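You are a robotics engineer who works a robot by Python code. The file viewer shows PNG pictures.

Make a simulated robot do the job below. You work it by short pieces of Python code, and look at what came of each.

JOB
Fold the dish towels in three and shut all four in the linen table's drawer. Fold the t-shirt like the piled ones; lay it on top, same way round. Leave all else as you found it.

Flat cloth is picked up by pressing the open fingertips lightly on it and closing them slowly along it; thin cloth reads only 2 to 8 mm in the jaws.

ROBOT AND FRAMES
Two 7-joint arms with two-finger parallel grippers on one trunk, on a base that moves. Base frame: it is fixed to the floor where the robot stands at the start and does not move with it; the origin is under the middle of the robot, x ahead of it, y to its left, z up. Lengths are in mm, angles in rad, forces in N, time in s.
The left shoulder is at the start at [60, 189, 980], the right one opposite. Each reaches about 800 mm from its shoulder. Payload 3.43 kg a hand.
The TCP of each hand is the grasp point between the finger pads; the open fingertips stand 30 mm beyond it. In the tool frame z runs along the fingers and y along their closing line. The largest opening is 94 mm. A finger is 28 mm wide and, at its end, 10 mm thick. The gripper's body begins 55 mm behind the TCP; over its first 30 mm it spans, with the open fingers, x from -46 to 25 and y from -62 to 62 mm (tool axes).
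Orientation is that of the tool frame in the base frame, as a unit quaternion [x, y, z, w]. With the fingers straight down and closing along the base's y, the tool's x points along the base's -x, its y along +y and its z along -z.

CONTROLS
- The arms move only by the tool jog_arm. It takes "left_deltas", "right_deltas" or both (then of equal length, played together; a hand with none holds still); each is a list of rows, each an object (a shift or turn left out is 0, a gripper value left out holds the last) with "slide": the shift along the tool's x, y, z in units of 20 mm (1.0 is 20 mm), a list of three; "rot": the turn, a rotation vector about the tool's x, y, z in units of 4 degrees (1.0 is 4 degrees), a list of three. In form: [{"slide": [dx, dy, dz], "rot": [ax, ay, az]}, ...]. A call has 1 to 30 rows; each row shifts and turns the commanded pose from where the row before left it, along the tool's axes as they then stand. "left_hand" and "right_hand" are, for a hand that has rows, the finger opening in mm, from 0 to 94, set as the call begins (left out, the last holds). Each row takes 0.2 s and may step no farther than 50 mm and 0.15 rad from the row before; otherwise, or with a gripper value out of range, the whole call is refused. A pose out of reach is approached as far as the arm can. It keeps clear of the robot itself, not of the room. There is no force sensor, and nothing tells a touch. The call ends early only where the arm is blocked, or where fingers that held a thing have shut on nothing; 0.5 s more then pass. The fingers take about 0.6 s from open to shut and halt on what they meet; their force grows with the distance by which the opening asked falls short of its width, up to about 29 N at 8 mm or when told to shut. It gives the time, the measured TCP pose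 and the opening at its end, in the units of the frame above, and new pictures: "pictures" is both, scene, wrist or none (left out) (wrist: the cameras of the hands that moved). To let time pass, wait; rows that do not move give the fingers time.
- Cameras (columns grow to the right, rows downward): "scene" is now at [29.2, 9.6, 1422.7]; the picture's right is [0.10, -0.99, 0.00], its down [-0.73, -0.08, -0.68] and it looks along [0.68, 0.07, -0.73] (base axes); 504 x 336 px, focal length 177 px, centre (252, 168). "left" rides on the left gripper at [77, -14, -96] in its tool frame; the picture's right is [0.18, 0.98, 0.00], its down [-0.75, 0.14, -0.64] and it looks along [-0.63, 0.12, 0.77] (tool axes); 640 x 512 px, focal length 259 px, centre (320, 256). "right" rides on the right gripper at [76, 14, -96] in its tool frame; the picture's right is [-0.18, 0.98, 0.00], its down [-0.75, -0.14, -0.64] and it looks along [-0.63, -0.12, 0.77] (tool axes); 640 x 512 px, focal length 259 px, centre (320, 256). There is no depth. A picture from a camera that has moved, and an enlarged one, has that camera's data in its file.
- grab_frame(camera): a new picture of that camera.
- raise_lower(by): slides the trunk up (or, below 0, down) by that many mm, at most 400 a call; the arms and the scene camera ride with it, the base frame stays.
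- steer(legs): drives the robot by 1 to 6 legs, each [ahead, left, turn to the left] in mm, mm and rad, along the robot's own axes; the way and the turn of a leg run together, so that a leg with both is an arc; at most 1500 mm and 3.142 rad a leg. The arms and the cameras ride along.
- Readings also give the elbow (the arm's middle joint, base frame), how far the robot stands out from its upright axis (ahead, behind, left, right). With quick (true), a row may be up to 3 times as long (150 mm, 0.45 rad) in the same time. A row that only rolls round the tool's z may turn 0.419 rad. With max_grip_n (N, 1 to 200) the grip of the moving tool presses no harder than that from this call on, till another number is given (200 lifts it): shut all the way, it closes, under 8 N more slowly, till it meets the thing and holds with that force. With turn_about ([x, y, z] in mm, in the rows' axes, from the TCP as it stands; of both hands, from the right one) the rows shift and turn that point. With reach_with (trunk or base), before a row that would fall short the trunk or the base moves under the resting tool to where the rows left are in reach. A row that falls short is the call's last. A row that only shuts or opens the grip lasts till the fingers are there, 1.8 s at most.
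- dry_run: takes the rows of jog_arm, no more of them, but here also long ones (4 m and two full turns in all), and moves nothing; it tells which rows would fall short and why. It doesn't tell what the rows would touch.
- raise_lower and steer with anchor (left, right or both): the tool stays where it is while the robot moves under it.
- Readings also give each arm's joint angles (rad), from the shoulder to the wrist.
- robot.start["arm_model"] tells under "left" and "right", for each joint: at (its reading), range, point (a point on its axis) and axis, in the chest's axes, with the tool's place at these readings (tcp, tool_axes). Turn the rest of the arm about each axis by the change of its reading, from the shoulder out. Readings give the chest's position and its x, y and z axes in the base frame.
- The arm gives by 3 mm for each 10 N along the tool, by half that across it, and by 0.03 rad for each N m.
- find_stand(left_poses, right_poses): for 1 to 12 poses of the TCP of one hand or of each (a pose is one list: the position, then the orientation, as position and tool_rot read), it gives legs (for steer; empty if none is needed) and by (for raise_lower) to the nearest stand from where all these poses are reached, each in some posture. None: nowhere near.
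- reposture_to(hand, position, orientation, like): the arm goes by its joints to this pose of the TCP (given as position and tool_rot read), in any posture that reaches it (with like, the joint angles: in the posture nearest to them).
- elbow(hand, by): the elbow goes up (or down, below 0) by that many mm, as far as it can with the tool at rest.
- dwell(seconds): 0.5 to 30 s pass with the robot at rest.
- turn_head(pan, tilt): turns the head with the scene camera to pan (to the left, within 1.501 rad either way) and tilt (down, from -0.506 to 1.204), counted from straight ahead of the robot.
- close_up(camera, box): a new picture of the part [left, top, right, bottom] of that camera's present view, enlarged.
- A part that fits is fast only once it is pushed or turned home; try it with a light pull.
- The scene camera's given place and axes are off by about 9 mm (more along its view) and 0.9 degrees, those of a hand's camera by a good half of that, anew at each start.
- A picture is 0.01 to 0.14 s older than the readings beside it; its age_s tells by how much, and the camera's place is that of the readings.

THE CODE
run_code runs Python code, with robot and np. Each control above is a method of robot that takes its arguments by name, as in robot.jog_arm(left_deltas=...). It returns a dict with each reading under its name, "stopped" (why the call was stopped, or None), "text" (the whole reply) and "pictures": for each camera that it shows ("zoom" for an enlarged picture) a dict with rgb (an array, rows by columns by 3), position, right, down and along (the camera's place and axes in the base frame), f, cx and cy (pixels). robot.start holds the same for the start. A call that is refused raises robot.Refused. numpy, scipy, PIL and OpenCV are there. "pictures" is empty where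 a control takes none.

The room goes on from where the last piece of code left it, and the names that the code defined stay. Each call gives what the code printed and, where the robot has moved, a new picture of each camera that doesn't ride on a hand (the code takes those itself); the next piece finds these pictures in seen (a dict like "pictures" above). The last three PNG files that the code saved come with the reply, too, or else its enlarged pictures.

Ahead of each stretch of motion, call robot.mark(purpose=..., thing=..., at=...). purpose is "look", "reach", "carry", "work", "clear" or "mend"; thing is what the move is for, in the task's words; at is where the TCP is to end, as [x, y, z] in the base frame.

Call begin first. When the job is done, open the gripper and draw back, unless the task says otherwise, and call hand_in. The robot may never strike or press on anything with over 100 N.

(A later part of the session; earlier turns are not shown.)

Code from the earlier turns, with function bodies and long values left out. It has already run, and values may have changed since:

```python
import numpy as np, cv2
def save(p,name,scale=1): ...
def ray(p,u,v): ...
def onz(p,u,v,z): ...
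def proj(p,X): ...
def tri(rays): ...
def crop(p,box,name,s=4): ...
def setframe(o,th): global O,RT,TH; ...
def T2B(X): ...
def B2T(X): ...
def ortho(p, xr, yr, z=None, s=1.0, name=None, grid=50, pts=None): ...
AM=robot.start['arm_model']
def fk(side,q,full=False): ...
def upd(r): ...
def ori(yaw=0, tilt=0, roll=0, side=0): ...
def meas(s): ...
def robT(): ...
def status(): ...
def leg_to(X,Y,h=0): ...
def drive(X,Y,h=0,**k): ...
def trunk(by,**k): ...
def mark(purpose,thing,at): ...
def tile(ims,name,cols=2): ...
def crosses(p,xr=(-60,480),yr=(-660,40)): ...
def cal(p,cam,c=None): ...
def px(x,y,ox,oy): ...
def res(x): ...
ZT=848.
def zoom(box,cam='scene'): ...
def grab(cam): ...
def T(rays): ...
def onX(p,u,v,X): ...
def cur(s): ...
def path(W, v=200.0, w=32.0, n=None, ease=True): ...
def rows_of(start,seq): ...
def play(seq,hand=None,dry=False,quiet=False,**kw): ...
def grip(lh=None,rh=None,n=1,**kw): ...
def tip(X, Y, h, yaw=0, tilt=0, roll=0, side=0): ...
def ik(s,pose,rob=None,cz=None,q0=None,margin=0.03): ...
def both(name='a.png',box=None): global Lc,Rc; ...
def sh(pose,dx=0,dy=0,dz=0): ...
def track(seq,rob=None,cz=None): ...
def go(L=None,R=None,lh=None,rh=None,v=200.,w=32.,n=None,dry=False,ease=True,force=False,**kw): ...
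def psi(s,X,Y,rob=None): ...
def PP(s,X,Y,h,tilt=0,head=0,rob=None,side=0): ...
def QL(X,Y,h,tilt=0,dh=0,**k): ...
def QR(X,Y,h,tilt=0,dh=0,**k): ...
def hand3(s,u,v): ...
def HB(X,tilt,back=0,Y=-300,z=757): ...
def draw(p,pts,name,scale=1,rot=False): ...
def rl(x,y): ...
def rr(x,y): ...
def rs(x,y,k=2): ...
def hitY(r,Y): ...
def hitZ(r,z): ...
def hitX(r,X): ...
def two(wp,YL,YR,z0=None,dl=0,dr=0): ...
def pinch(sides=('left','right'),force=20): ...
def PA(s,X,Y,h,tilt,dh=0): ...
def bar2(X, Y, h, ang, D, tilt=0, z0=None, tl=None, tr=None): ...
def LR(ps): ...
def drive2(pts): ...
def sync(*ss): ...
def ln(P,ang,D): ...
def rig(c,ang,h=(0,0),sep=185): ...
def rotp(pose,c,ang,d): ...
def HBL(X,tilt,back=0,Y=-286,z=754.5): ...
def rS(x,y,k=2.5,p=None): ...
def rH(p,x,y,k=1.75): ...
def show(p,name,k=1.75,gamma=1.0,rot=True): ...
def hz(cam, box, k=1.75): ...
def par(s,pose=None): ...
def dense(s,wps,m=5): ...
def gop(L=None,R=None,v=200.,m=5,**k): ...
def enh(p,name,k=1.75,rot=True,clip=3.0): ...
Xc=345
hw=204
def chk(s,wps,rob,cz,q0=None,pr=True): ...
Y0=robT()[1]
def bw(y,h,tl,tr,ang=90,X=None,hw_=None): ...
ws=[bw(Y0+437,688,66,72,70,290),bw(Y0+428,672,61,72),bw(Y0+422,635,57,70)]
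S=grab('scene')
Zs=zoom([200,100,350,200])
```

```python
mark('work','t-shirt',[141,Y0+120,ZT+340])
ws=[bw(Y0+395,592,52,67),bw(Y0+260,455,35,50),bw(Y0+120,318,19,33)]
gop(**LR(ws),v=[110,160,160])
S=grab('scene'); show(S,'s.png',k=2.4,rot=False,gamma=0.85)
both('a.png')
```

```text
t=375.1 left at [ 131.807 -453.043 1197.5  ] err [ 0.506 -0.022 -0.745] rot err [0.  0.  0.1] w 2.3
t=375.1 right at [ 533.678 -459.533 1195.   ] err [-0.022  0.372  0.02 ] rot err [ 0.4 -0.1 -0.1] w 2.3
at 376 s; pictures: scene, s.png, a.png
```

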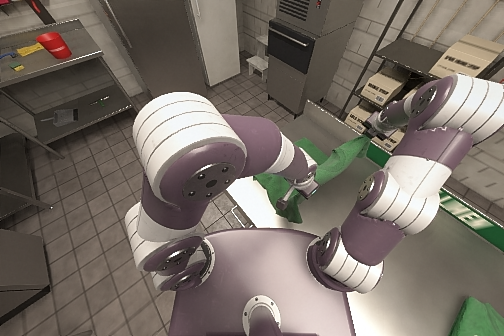

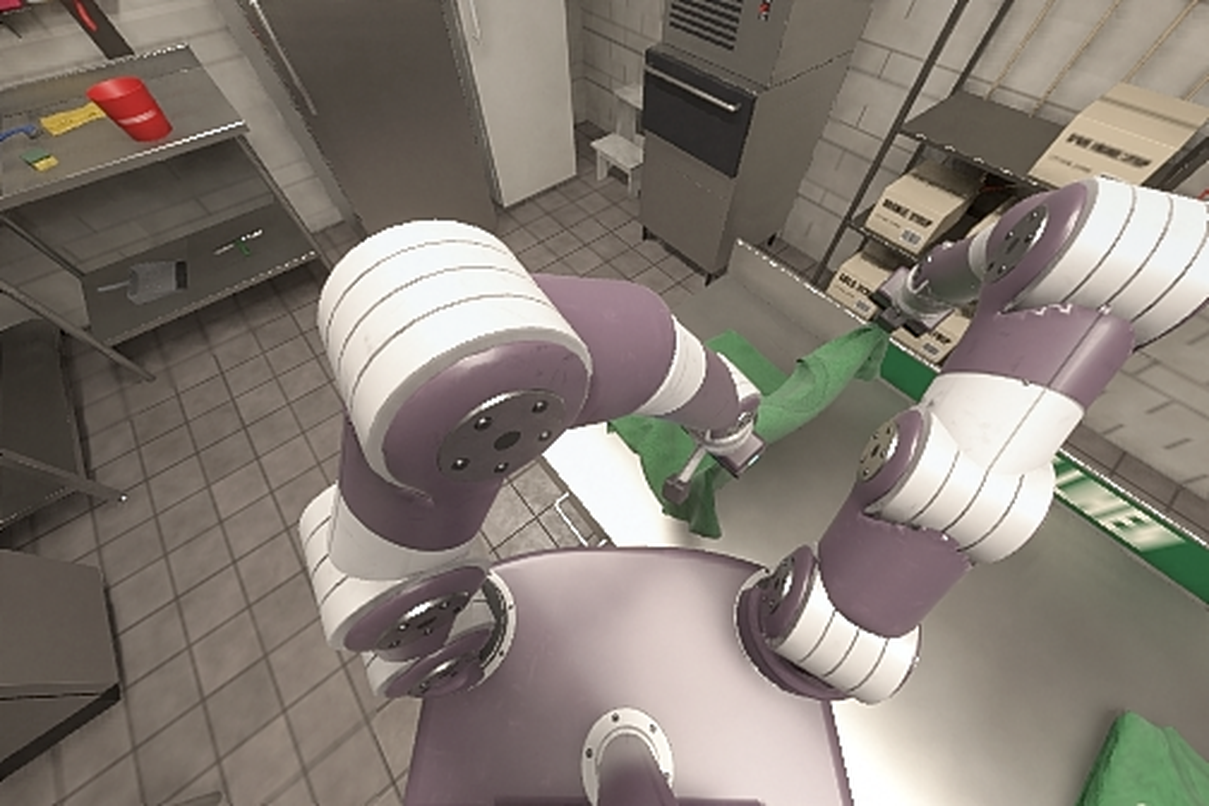

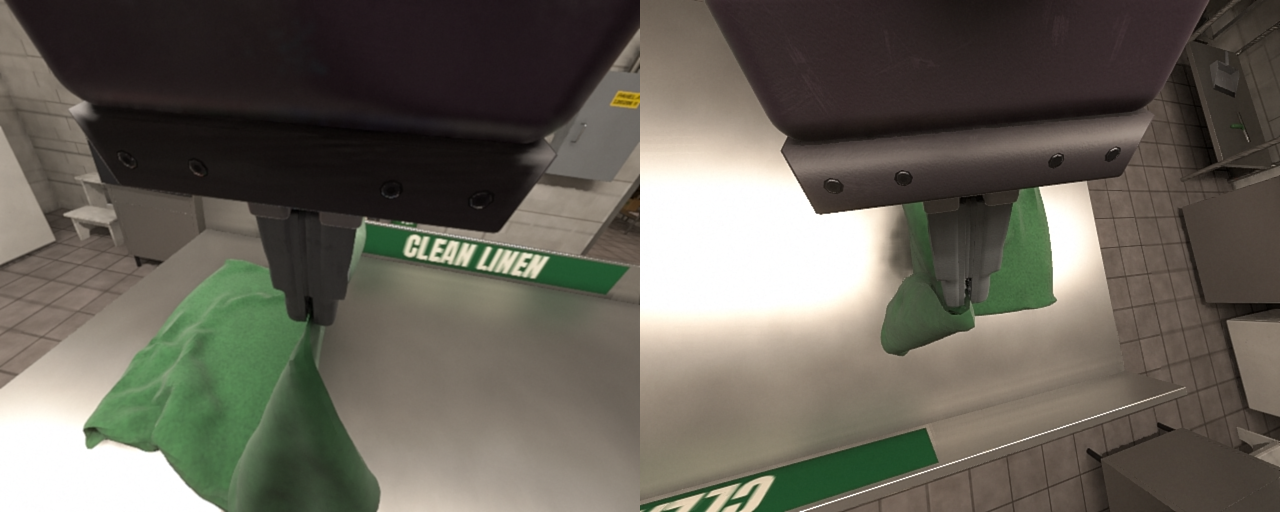

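```python
A=hz('left',[60,240,335,460],k=1); enh(A,'a.png',clip=2)
B=hz('right',[220,170,470,370],k=1); enh(B,'p.png',clip=2)
ortho(A,(50,650),(-480,-60),z=852,s=1.6,name='o.png')
```

```text
at 377 s; pictures: a.png, p.png, o.png
```

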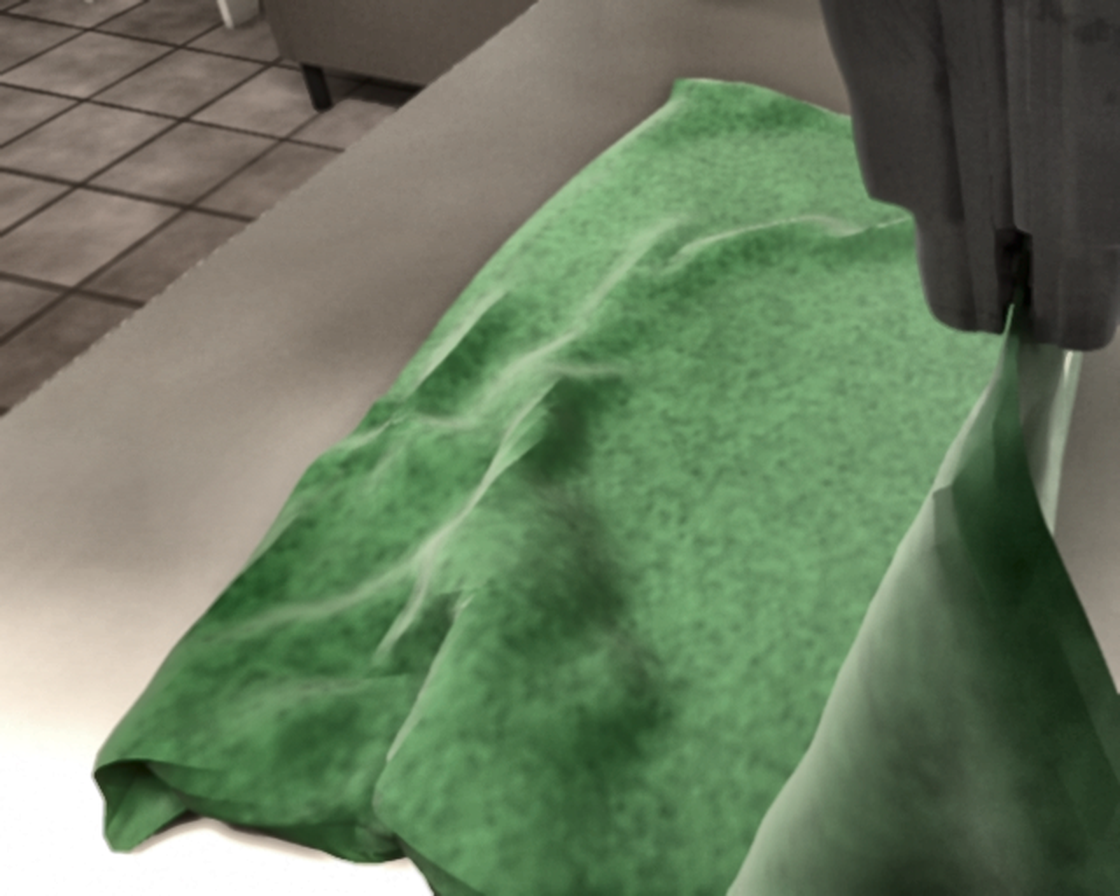

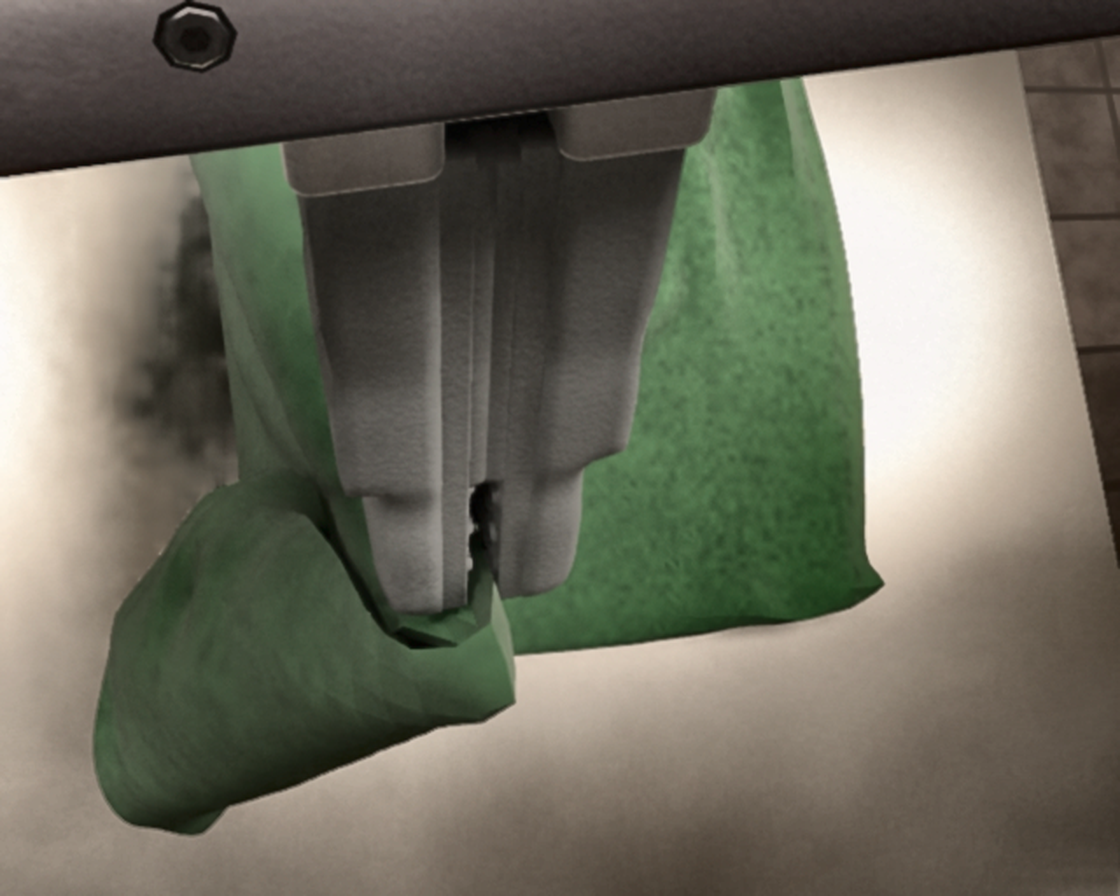

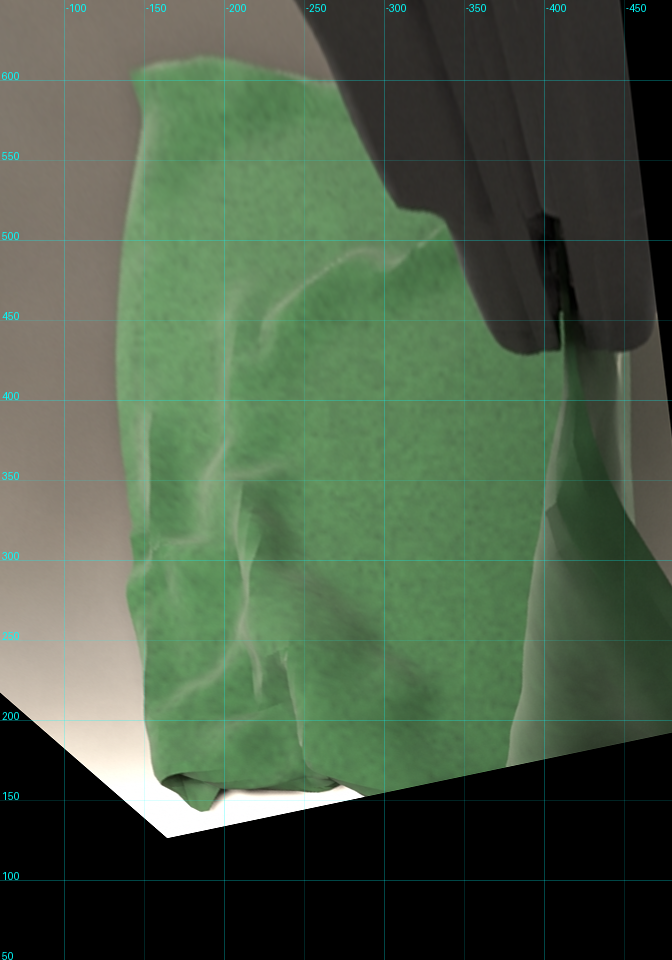

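```python
A=hz('left',[70,380,190,476],k=1); enh(A,'a.png',clip=2)
B=hz('right',[360,180,480,330],k=1); enh(B,'p.png',clip=2)
Z2=zoom([245,160,309,203]); enh(Z2,'s.png',2.2,False,2.0)
```

```text
at 377 s; pictures: a.png, p.png, s.png
```

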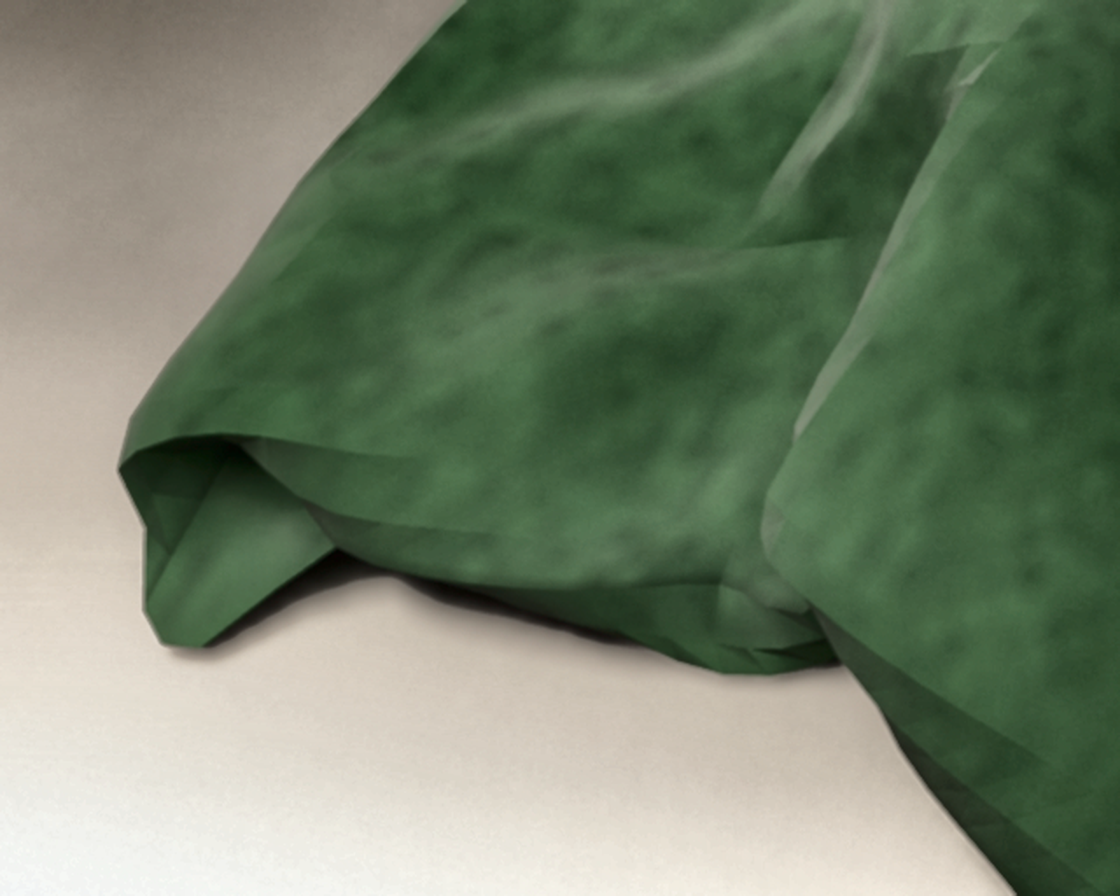

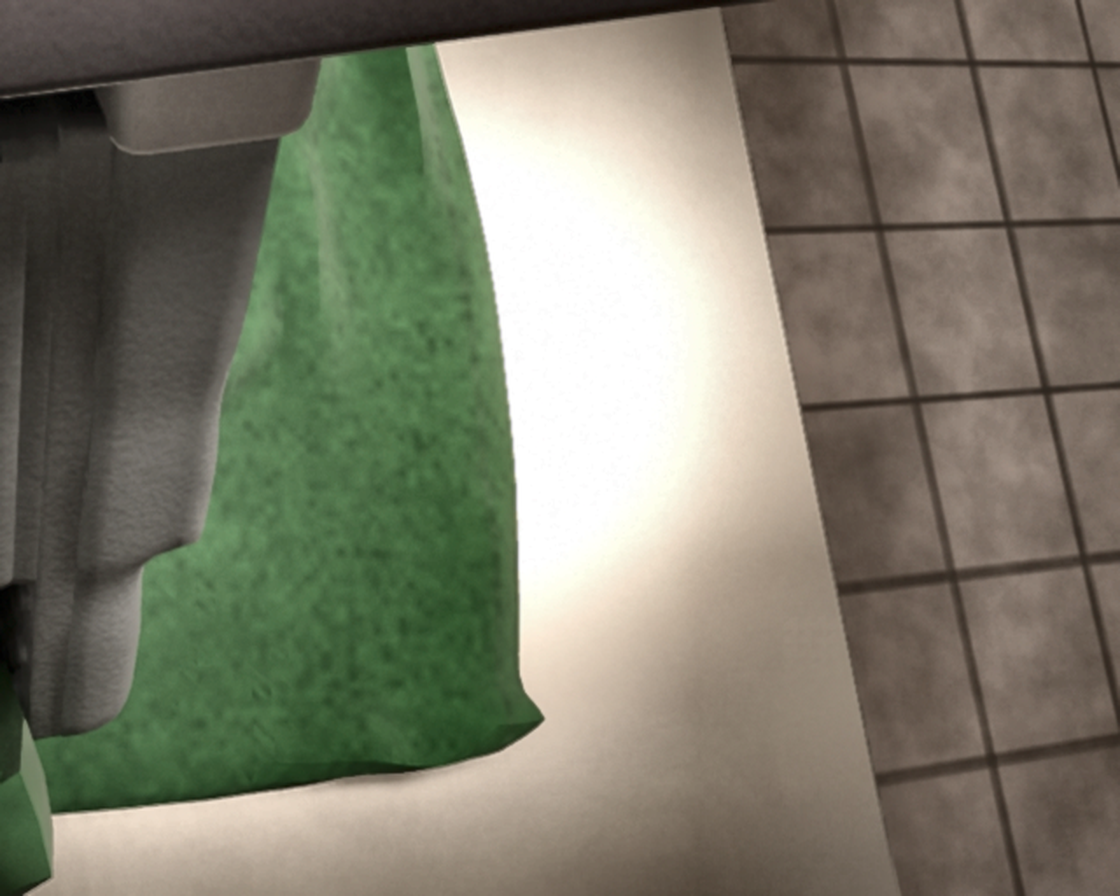

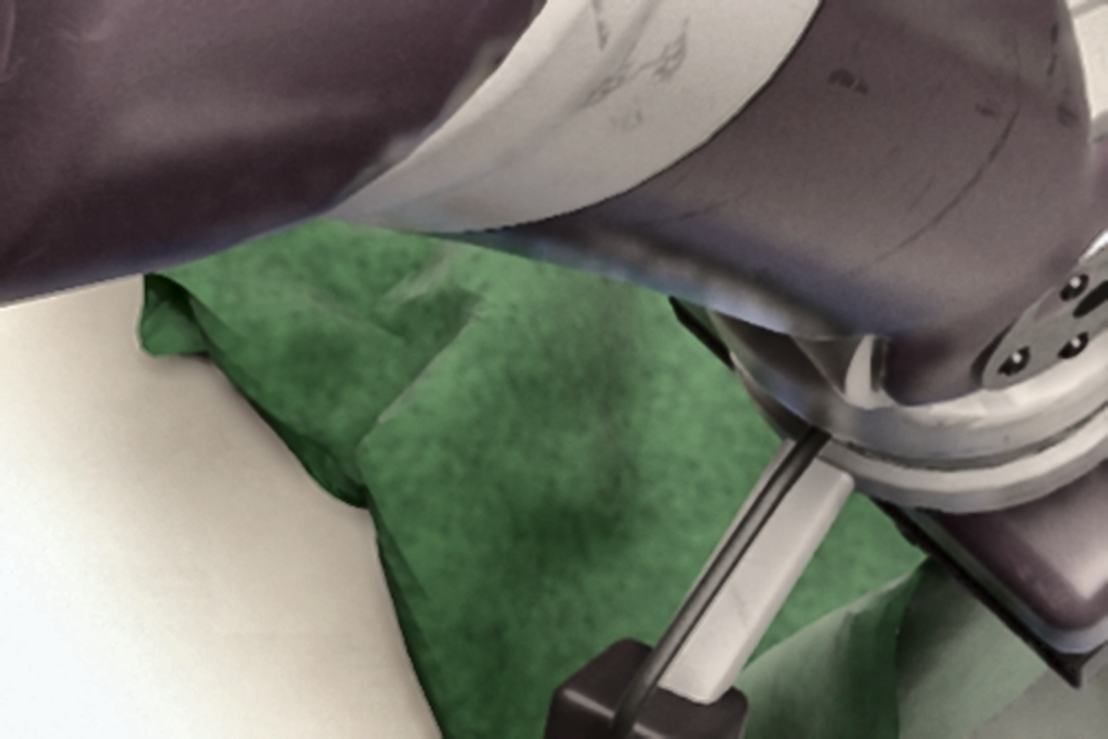

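```python
mark('mend','t-shirt',[141,45,1530])
ws=[bw(Y0+200,470,35,50),bw(Y0+330,610,52,66),bw(Y0+420,675,61,72)]
gop(**LR(ws),v=[190,190,160])
r=drive(-150,Y0+205,np.radians(50)); status()
S=grab('scene'); show(S,'s.png',k=2.4,rot=False,gamma=0.85)
Zs=zoom([225,105,335,195]); enh(Zs,'p.png',2.5,False,1.5)
```

```text
t=381.0 left at [ 118.532 -168.418 1546.5  ] err [-0.298 -0.212  0.088] rot err [-0.  -0.1 -0.2] w 2.3
t=381.0 right at [ 527.274 -173.646 1539.6  ] err [-1.109  0.248  1.383] rot err [0.3 0.  0.2] w 2.3
t 383.3 robot [-147.663 -368.713    0.873] chest z 1295.8
  left [ 122.222   34.629 1546.2  ] z-axis [ 0.745  0.46  -0.483] y-axis [-0.225  0.855  0.467] w 2.3 q [-0.304, -0.04, -0.19, 1.822, 0.028, 0.482, -0.593]
  right [ 531.066   26.211 1539.2  ] z-axis [ 0.691  0.655 -0.307] y-axis [ 0.342 -0.67  -0.659] w 2.3 q [0.11, 0.829, -0.312, 0.887, -0.003, 0.478, -2.372]
at 384 s; pictures: scene, s.png, p.png
```

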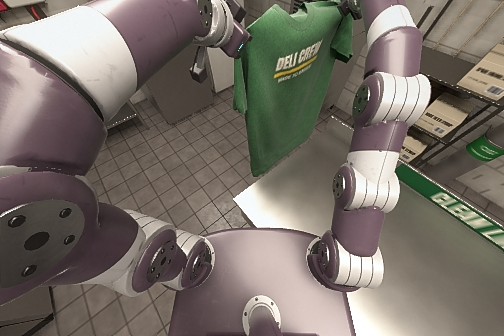

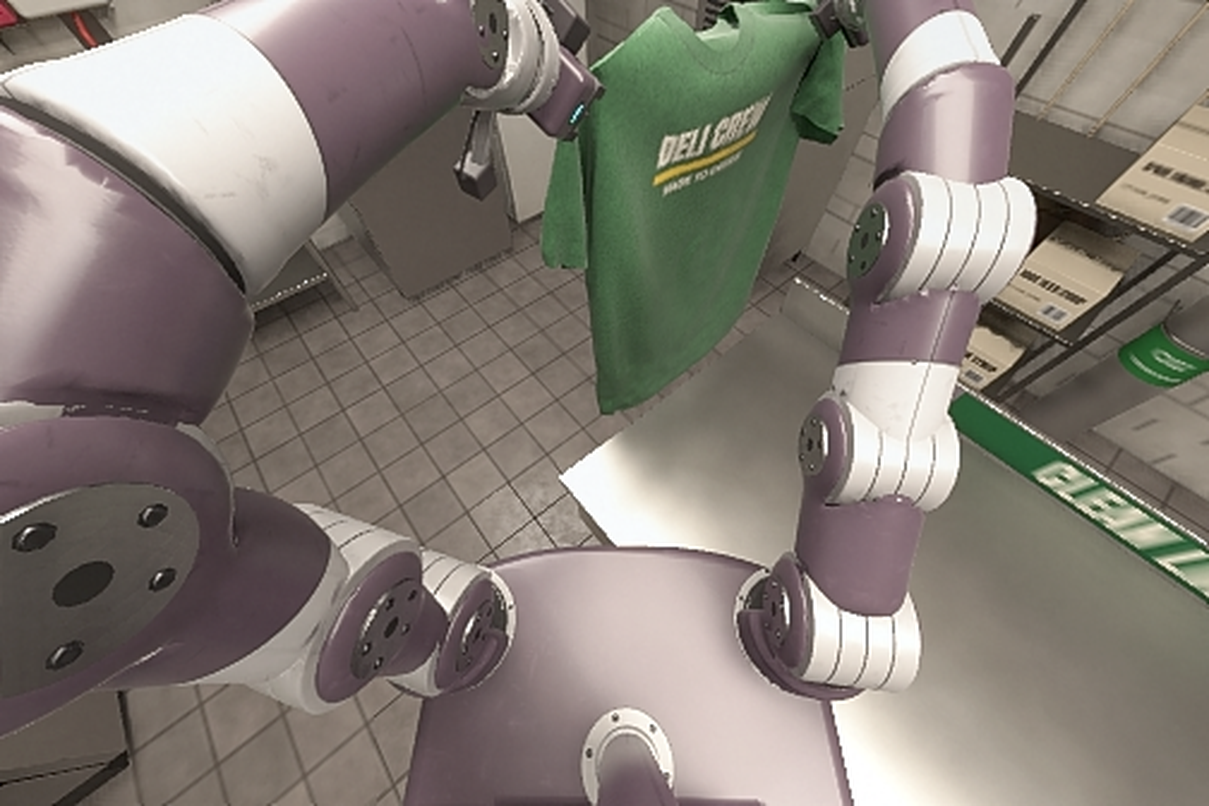

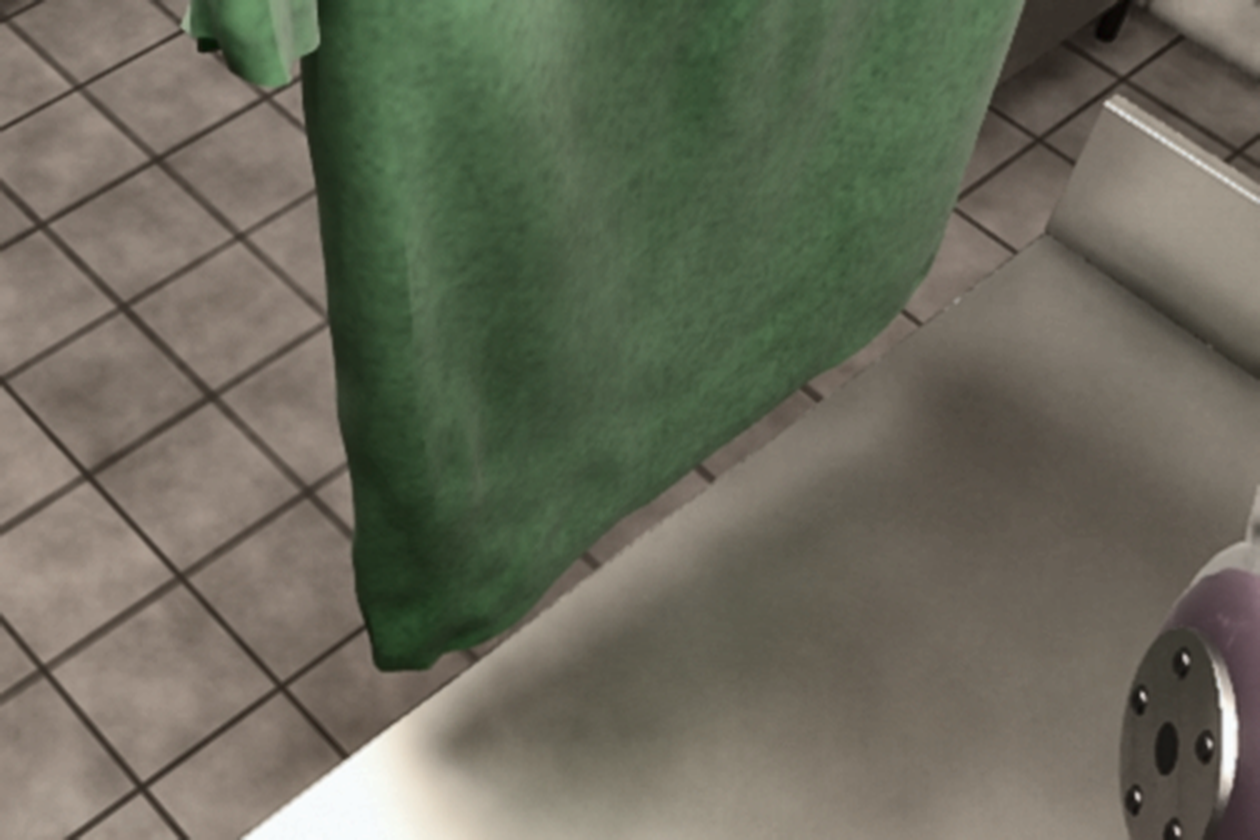

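```python
Y0=robT()[1]
def bw2(y,h,tl,tr,dl=0,dr=0,dyl=0):
    return (Xc-hw,y+dyl,h,tl,0-dl),(Xc+hw,y,h,tr,180+dr)
mark('work','t-shirt',[141,Y0+200,ZT+290])
ws=[bw2(Y0+440,640,58,71,0,4,20),bw2(Y0+440,480,45,62,0,15,20),bw2(Y0+330,360,28,44,0,20,5),bw2(Y0+200,270,14,28,0,12)]
gop(**LR(ws),v=[110,170,170,170])
S=grab('scene'); show(S,'s.png',k=2.4,rot=False,gamma=0.85)
both('a.png')
```

```text
t=388.0 left at [ 134.32 -169.46 1149.7 ] err [ 0.554 -0.163 -0.303] rot err [0.3 0.1 0.3] w 2.3
t=388.0 right at [ 536.5   -176.586 1146.6  ] err [-0.086 -1.221 -0.999] rot err [ 0.1  0.  -0. ] w 2.1
at 388 s; pictures: scene, s.png, a.png
```

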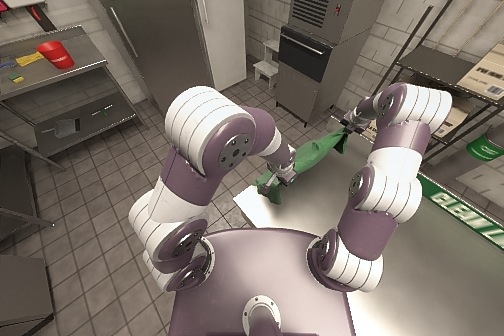

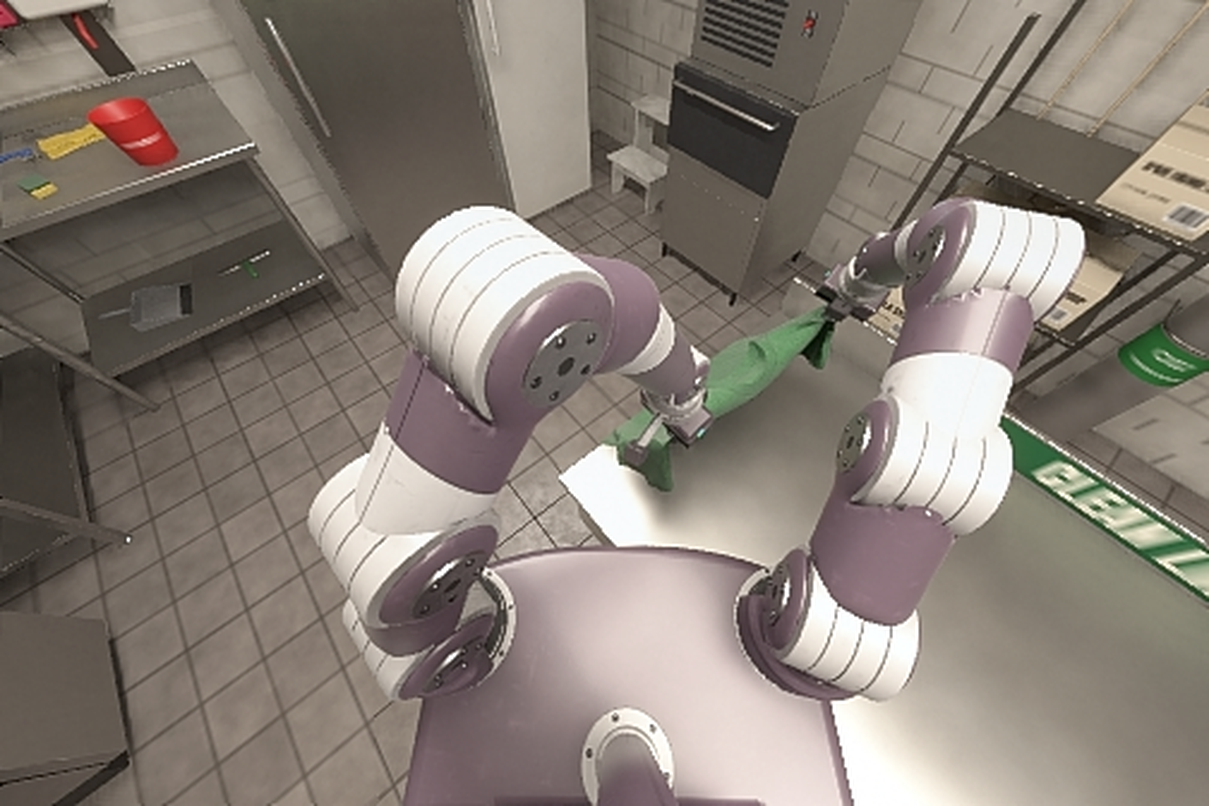

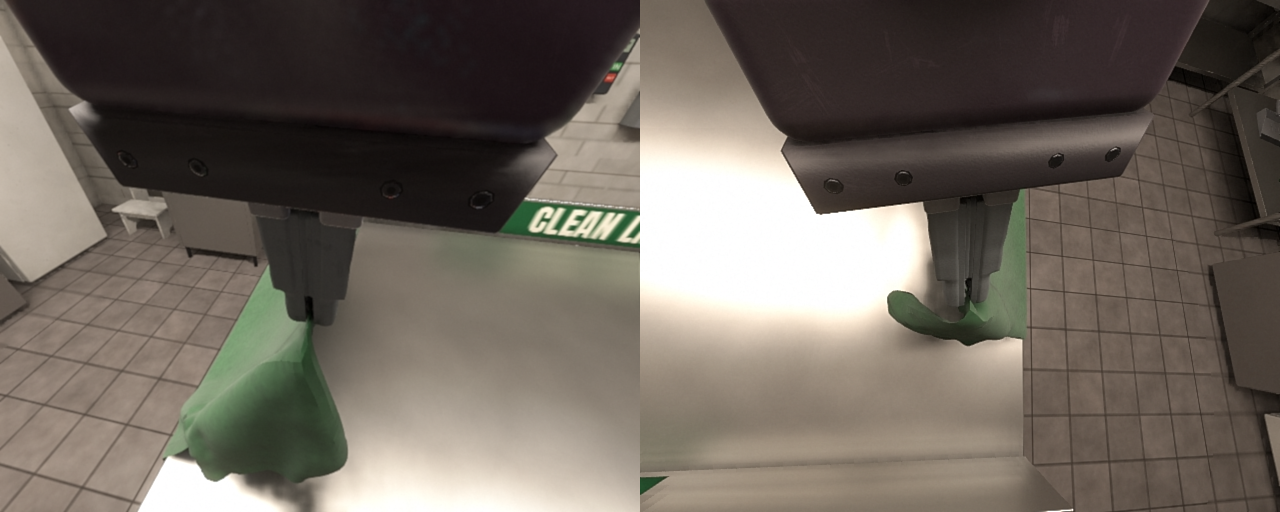

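```python
mark('work','t-shirt',[141,-790,ZT+75])
def bw3(y,h,tl,tr,w,dr=0): return (Xc-w,y,h,tl,0),(Xc+w,y,h,tr,180+dr)
ws=[bw3(Y0+192,215,11,25,204,8),bw3(Y0+160,135,6,20,172,2),bw3(Y0+128,70,2,17,185),bw3(Y0+115,45,0,15,205)]
gop(**LR(ws),v=[110,130,120,70])
both('p.png')
r=drive(-150,Y0-535,np.radians(50)); status()
S=grab('scene'); ortho(S,(-50,760),(-1000,0),z=855,s=1.1,name='o.png')
both('a.png')
```

```text
t=391.6 left at [ 141.182 -254.483  922.7  ] err [ 1.182 -0.77  -0.3  ] rot err [-0.1  0.1  0.2] w 2.3
t=391.6 right at [ 542.671 -257.37   921.8  ] err [-0.046 -0.965 -0.791] rot err [ 0.1 -0.1  0. ] w 2.1
t 395.5 robot [-155.198 -896.787    0.864] chest z 1295.8
  left [ 134.054 -785.661  922.9  ] z-axis [-0.002 -0.001 -1.   ] y-axis [ 0.005  1.    -0.001] w 2.3 q [-1.002, 1.019, 0.314, 1.567, 0.007, 0.239, 0.127]
  right [ 535.148 -792.073  922.   ] z-axis [ 0.244  0.09  -0.966] y-axis [ 0.001 -0.996 -0.093] w 2.1 q [0.515, 1.274, 0.133, 1.185, 0.002, 0.284, -2.786]
at 396 s; pictures: scene, p.png, o.png, a.png
```

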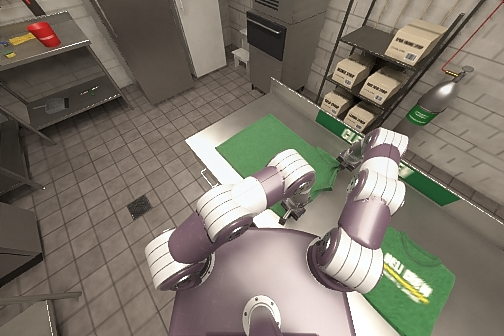

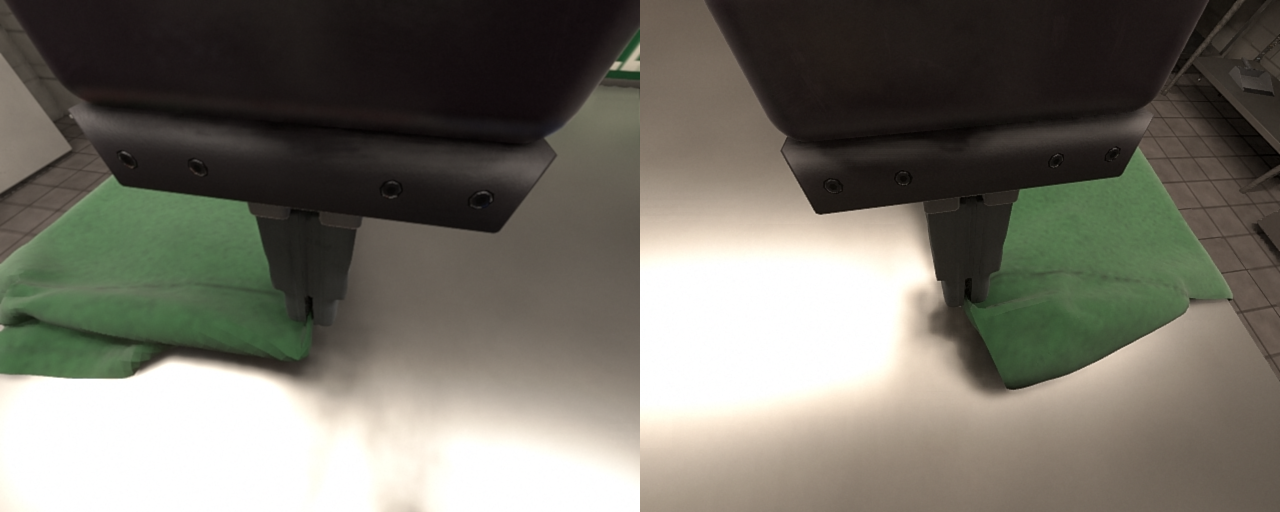

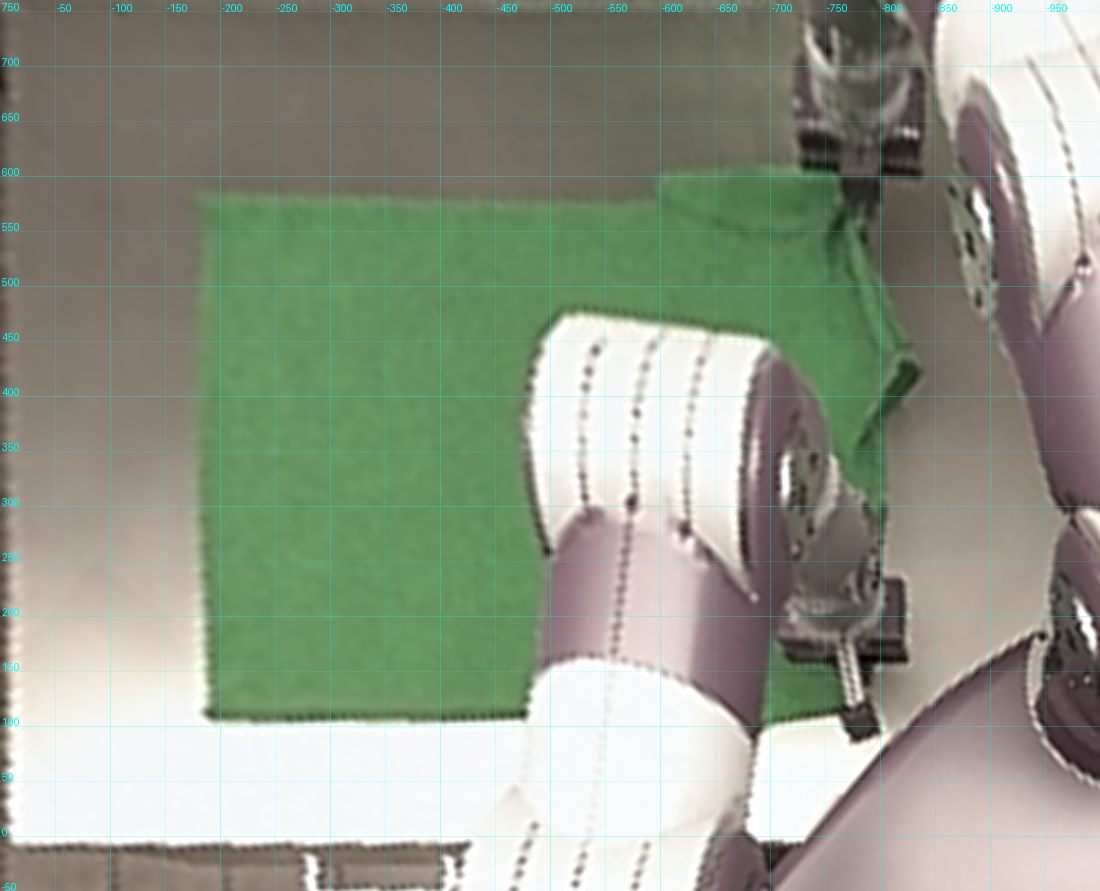

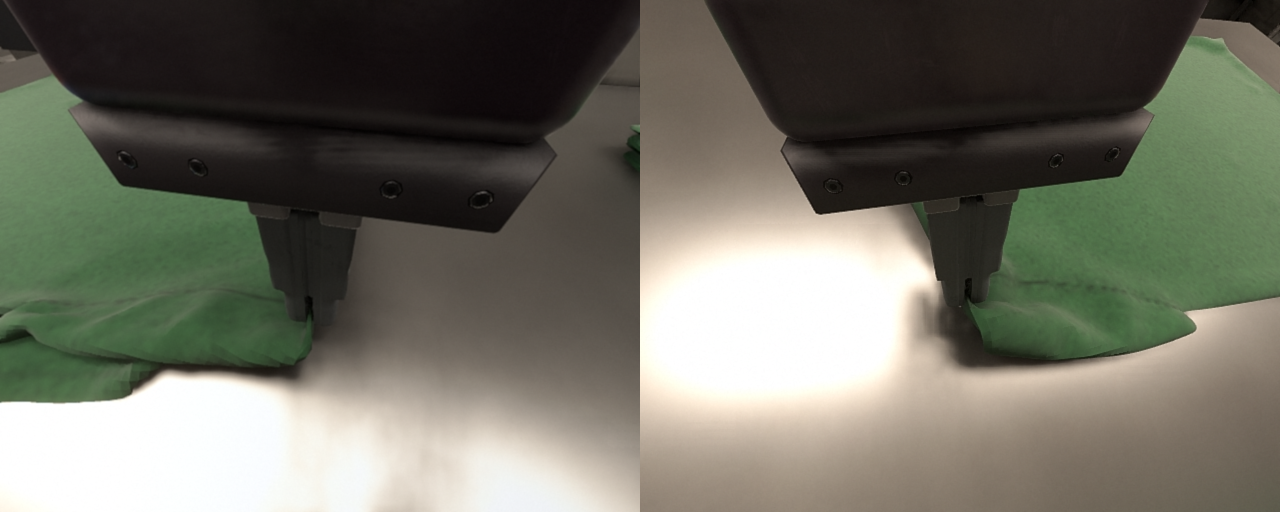

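```python
print(par('left'),par('right'))
pl=par('left');pr=par('right')
def sw(dy,h,tr=13): return (pl[0],pl[1]+dy,h,0,0),(pr[0],pr[1]+dy,h,tr,180)
mark('work','t-shirt',[pl[0],pl[1]-25,ZT+40])
gop(**LR([sw(-12,22,14),sw(-24,10)]),v=60)
mark('clear','t-shirt',[pl[0],pl[1]-70,ZT+130])
gop(**LR([sw(-33,8),sw(-68,8),sw(-78,35),sw(-60,130,17)]),lh=30,rh=30,v=[25,55,80,150])
S=grab('scene'); Zs=zoom([205,105,365,212]); ortho(Zs,(-50,760),(-1000,-100),z=855,s=1.1,name='o.png')
both('a.png')
```

```text
[ 133.996 -785.679   44.877   -0.104   -0.264] [ 542.476 -789.375   44.414   15.089  179.376]
t=397.3 left at [ 133.914 -808.683  887.9  ] err [-0.082  0.996 -0.1  ] rot err [-0.   0.1 -0.3] w 2.3
t=397.3 right at [ 535.978 -814.922  887.9  ] err [-0.054  0.455  0.391] rot err [ 0.2 -0.2  0.4] w 2.3
dry 12 rows: left hand would fall short: row 11, 12 (row 11: the arm would meet the robot's body; short by 22.0 mm and 0.0 rad; the last pose is in reach with the trunk moved by 50.0 mm; with reach_with the robot looks for a place from which the rows are in reach)
left j5 [0. 0. 0. 0. 0. 0. 0. 0. 0. 0. 0. 0.] 
   j6 [0.2 0.2 0.2 0.2 0.3 0.3 0.3 0.3 0.3 0.4 0.4 0.4] 
   end [-1.158  0.822  0.257  1.663  0.003  0.399  0.291  0.   ]
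right j5 [-0. -0. -0. -0. -0. -0. -0. -0. -0. -0. -0. -0.] 
   j6 [0.3 0.3 0.3 0.3 0.3 0.3 0.3 0.3 0.3 0.3 0.2 0.2] 
   end [ 0.629  0.976  0.177  1.449 -0.003  0.243 -2.904  0.   ]
Traceback (most recent call last):
  File "code161", line 7, in <module>
    gop(**LR([sw(-33,8),sw(-68,8),sw(-78,35),sw(-60,130,17)]),lh=30,rh=30,v=[25,55,80,150])
    ~~~^^^^^^^^^^^^^^^^^^^^^^^^^^^^^^^^^^^^^^^^^^^^^^^^^^^^^^^^^^^^^^^^^^^^^^^^^^^^^^^^^^^^
  File "code134", line 16, in gop
    return go(**a,v=np.repeat(v,m) if np.ndim(v) else v,**k)
  File "code19", line 24, in go
    if not force: raise RuntimeError('not in reach; nothing moved')
                  ^^^^^^^^^^^^^^^^^^^^^^^^^^^^^^^^^^^^^^^^^^^^^^^^^
RuntimeError: not in reach; nothing moved
at 397 s; pictures: scene
```

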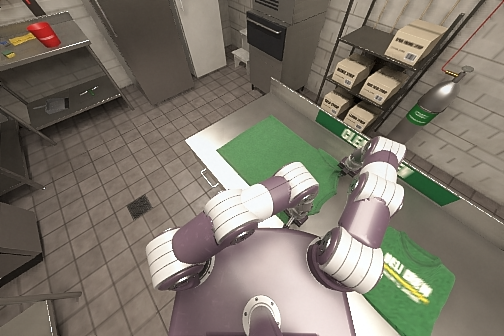

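```python
gop(**LR([sw(-33,8),sw(-68,8),sw(-72,36),sw(10,110,17)]),lh=30,rh=30,v=[25,55,80,150])
S=grab('scene'); Zs=zoom([205,105,365,212]); ortho(Zs,(-50,760),(-1000,-100),z=855,s=1.1,name='o.png')
both('a.png')
```

```text
t=400.3 left at [ 133.603 -775.346  988.   ] err [-0.393  0.332  0.   ] rot err [-0.2  0.2 -0.3] w 30.4
t=400.3 right at [ 533.616 -781.764  987.9  ] err [-0.652  0.701  0.227] rot err [-0.3 -0.   0. ] w 30.4
at 400 s; pictures: scene, o.png, a.png
```

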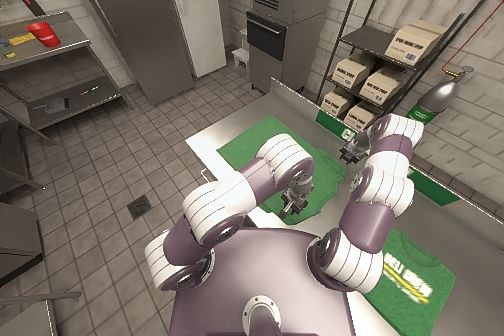

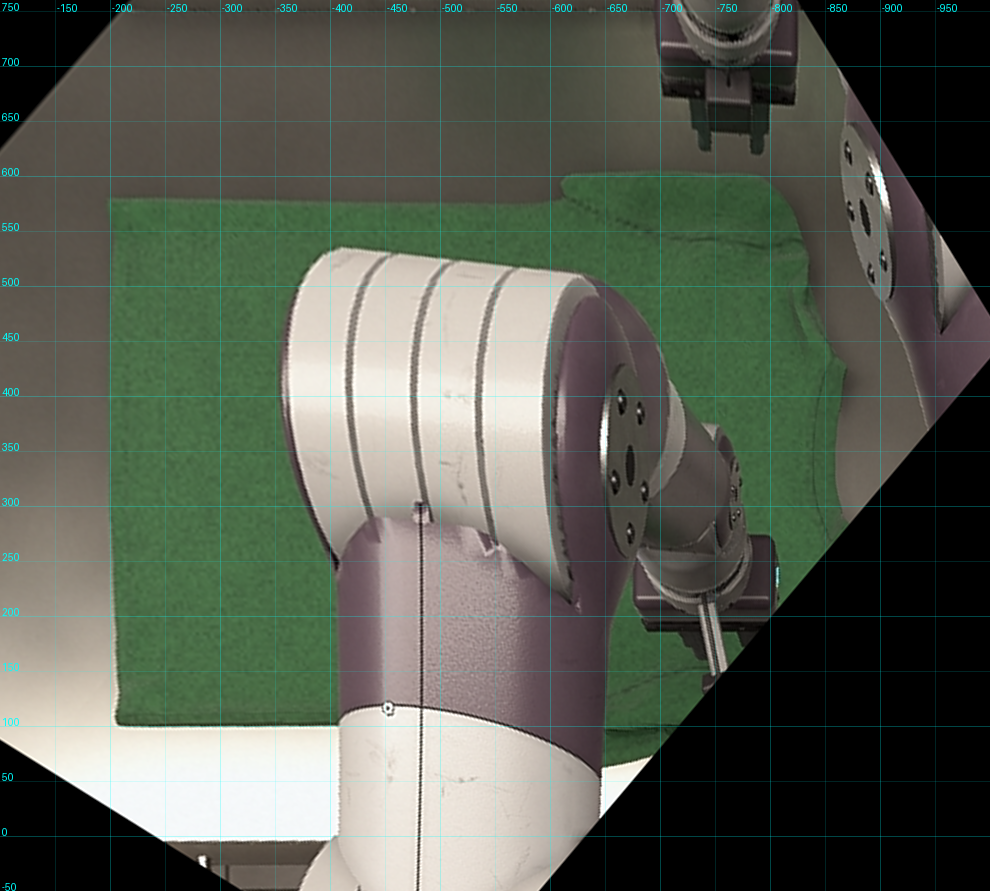

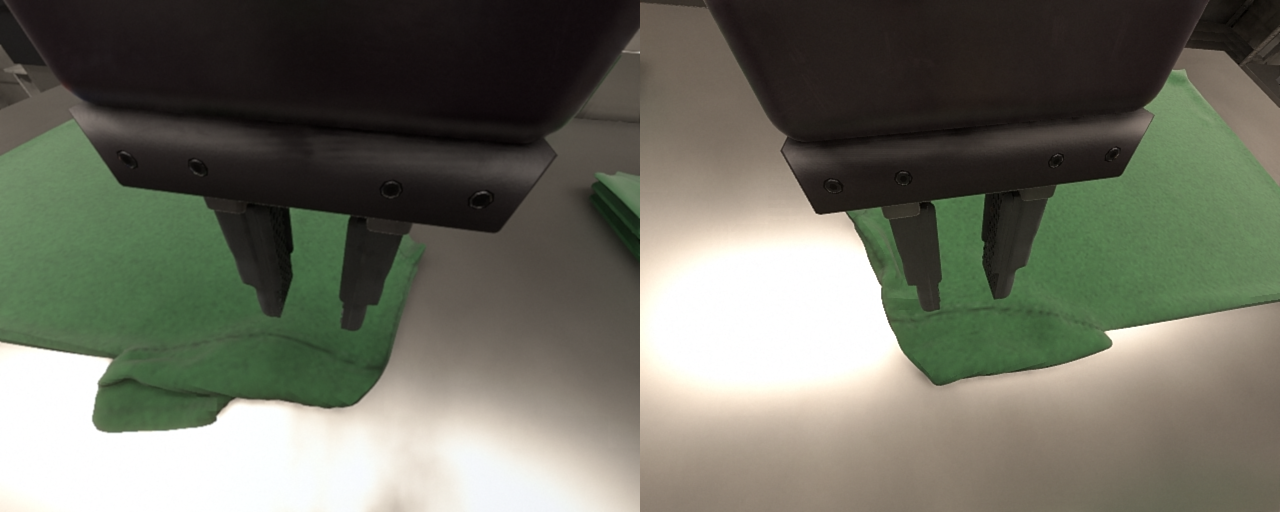

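```python
A=hz('left',[60,240,440,470],k=1); B=hz('right',[210,230,510,420],k=1)
def eo(p,xr,yr,z,s,clip=2.0,**k):
    lab=cv2.cvtColor(p['rgb'],cv2.COLOR_RGB2LAB); lab[...,0]=cv2.createCLAHE(clip,(4,4)).apply(cv2.GaussianBlur(lab[...,0],(0,0),0.7))
    q=dict(p); q['rgb']=cv2.cvtColor(lab,cv2.COLOR_LAB2RGB); return ortho(q,xr,yr,z=z,s=s,**k)
tile([eo(B,(460,640),(-900,-560),855,3),eo(A,(20,200),(-900,-560),855,3)],'p.png',cols=1)
mark('reach','t-shirt',[108,-215,ZT+30])
r=drive(-290,-455,0); status()
S=grab('scene'); Zs=zoom([170,120,350,240]); eo(Zs,(-50,700),(-1000,-100),855,1.2,name='o.png')
```

```text
t 403.3 robot [-283.735 -451.683   -0.03 ] chest z 1295.8
  left [  -6.763 -605.033  987.4  ] z-axis [-0.002  0.002 -1.   ] y-axis [0.783 0.622 0.   ] w 30.4 q [-0.977, 0.827, 0.309, 1.677, 0.005, 0.328, 0.105]
  right [ 237.662 -922.275  986.6  ] z-axis [ 0.249 -0.15  -0.957] y-axis [-0.768 -0.632 -0.101] w 30.4 q [0.496, 1.08, 0.159, 1.309, -0.021, 0.297, -2.756]
at 403 s; pictures: scene, p.png, o.png
```

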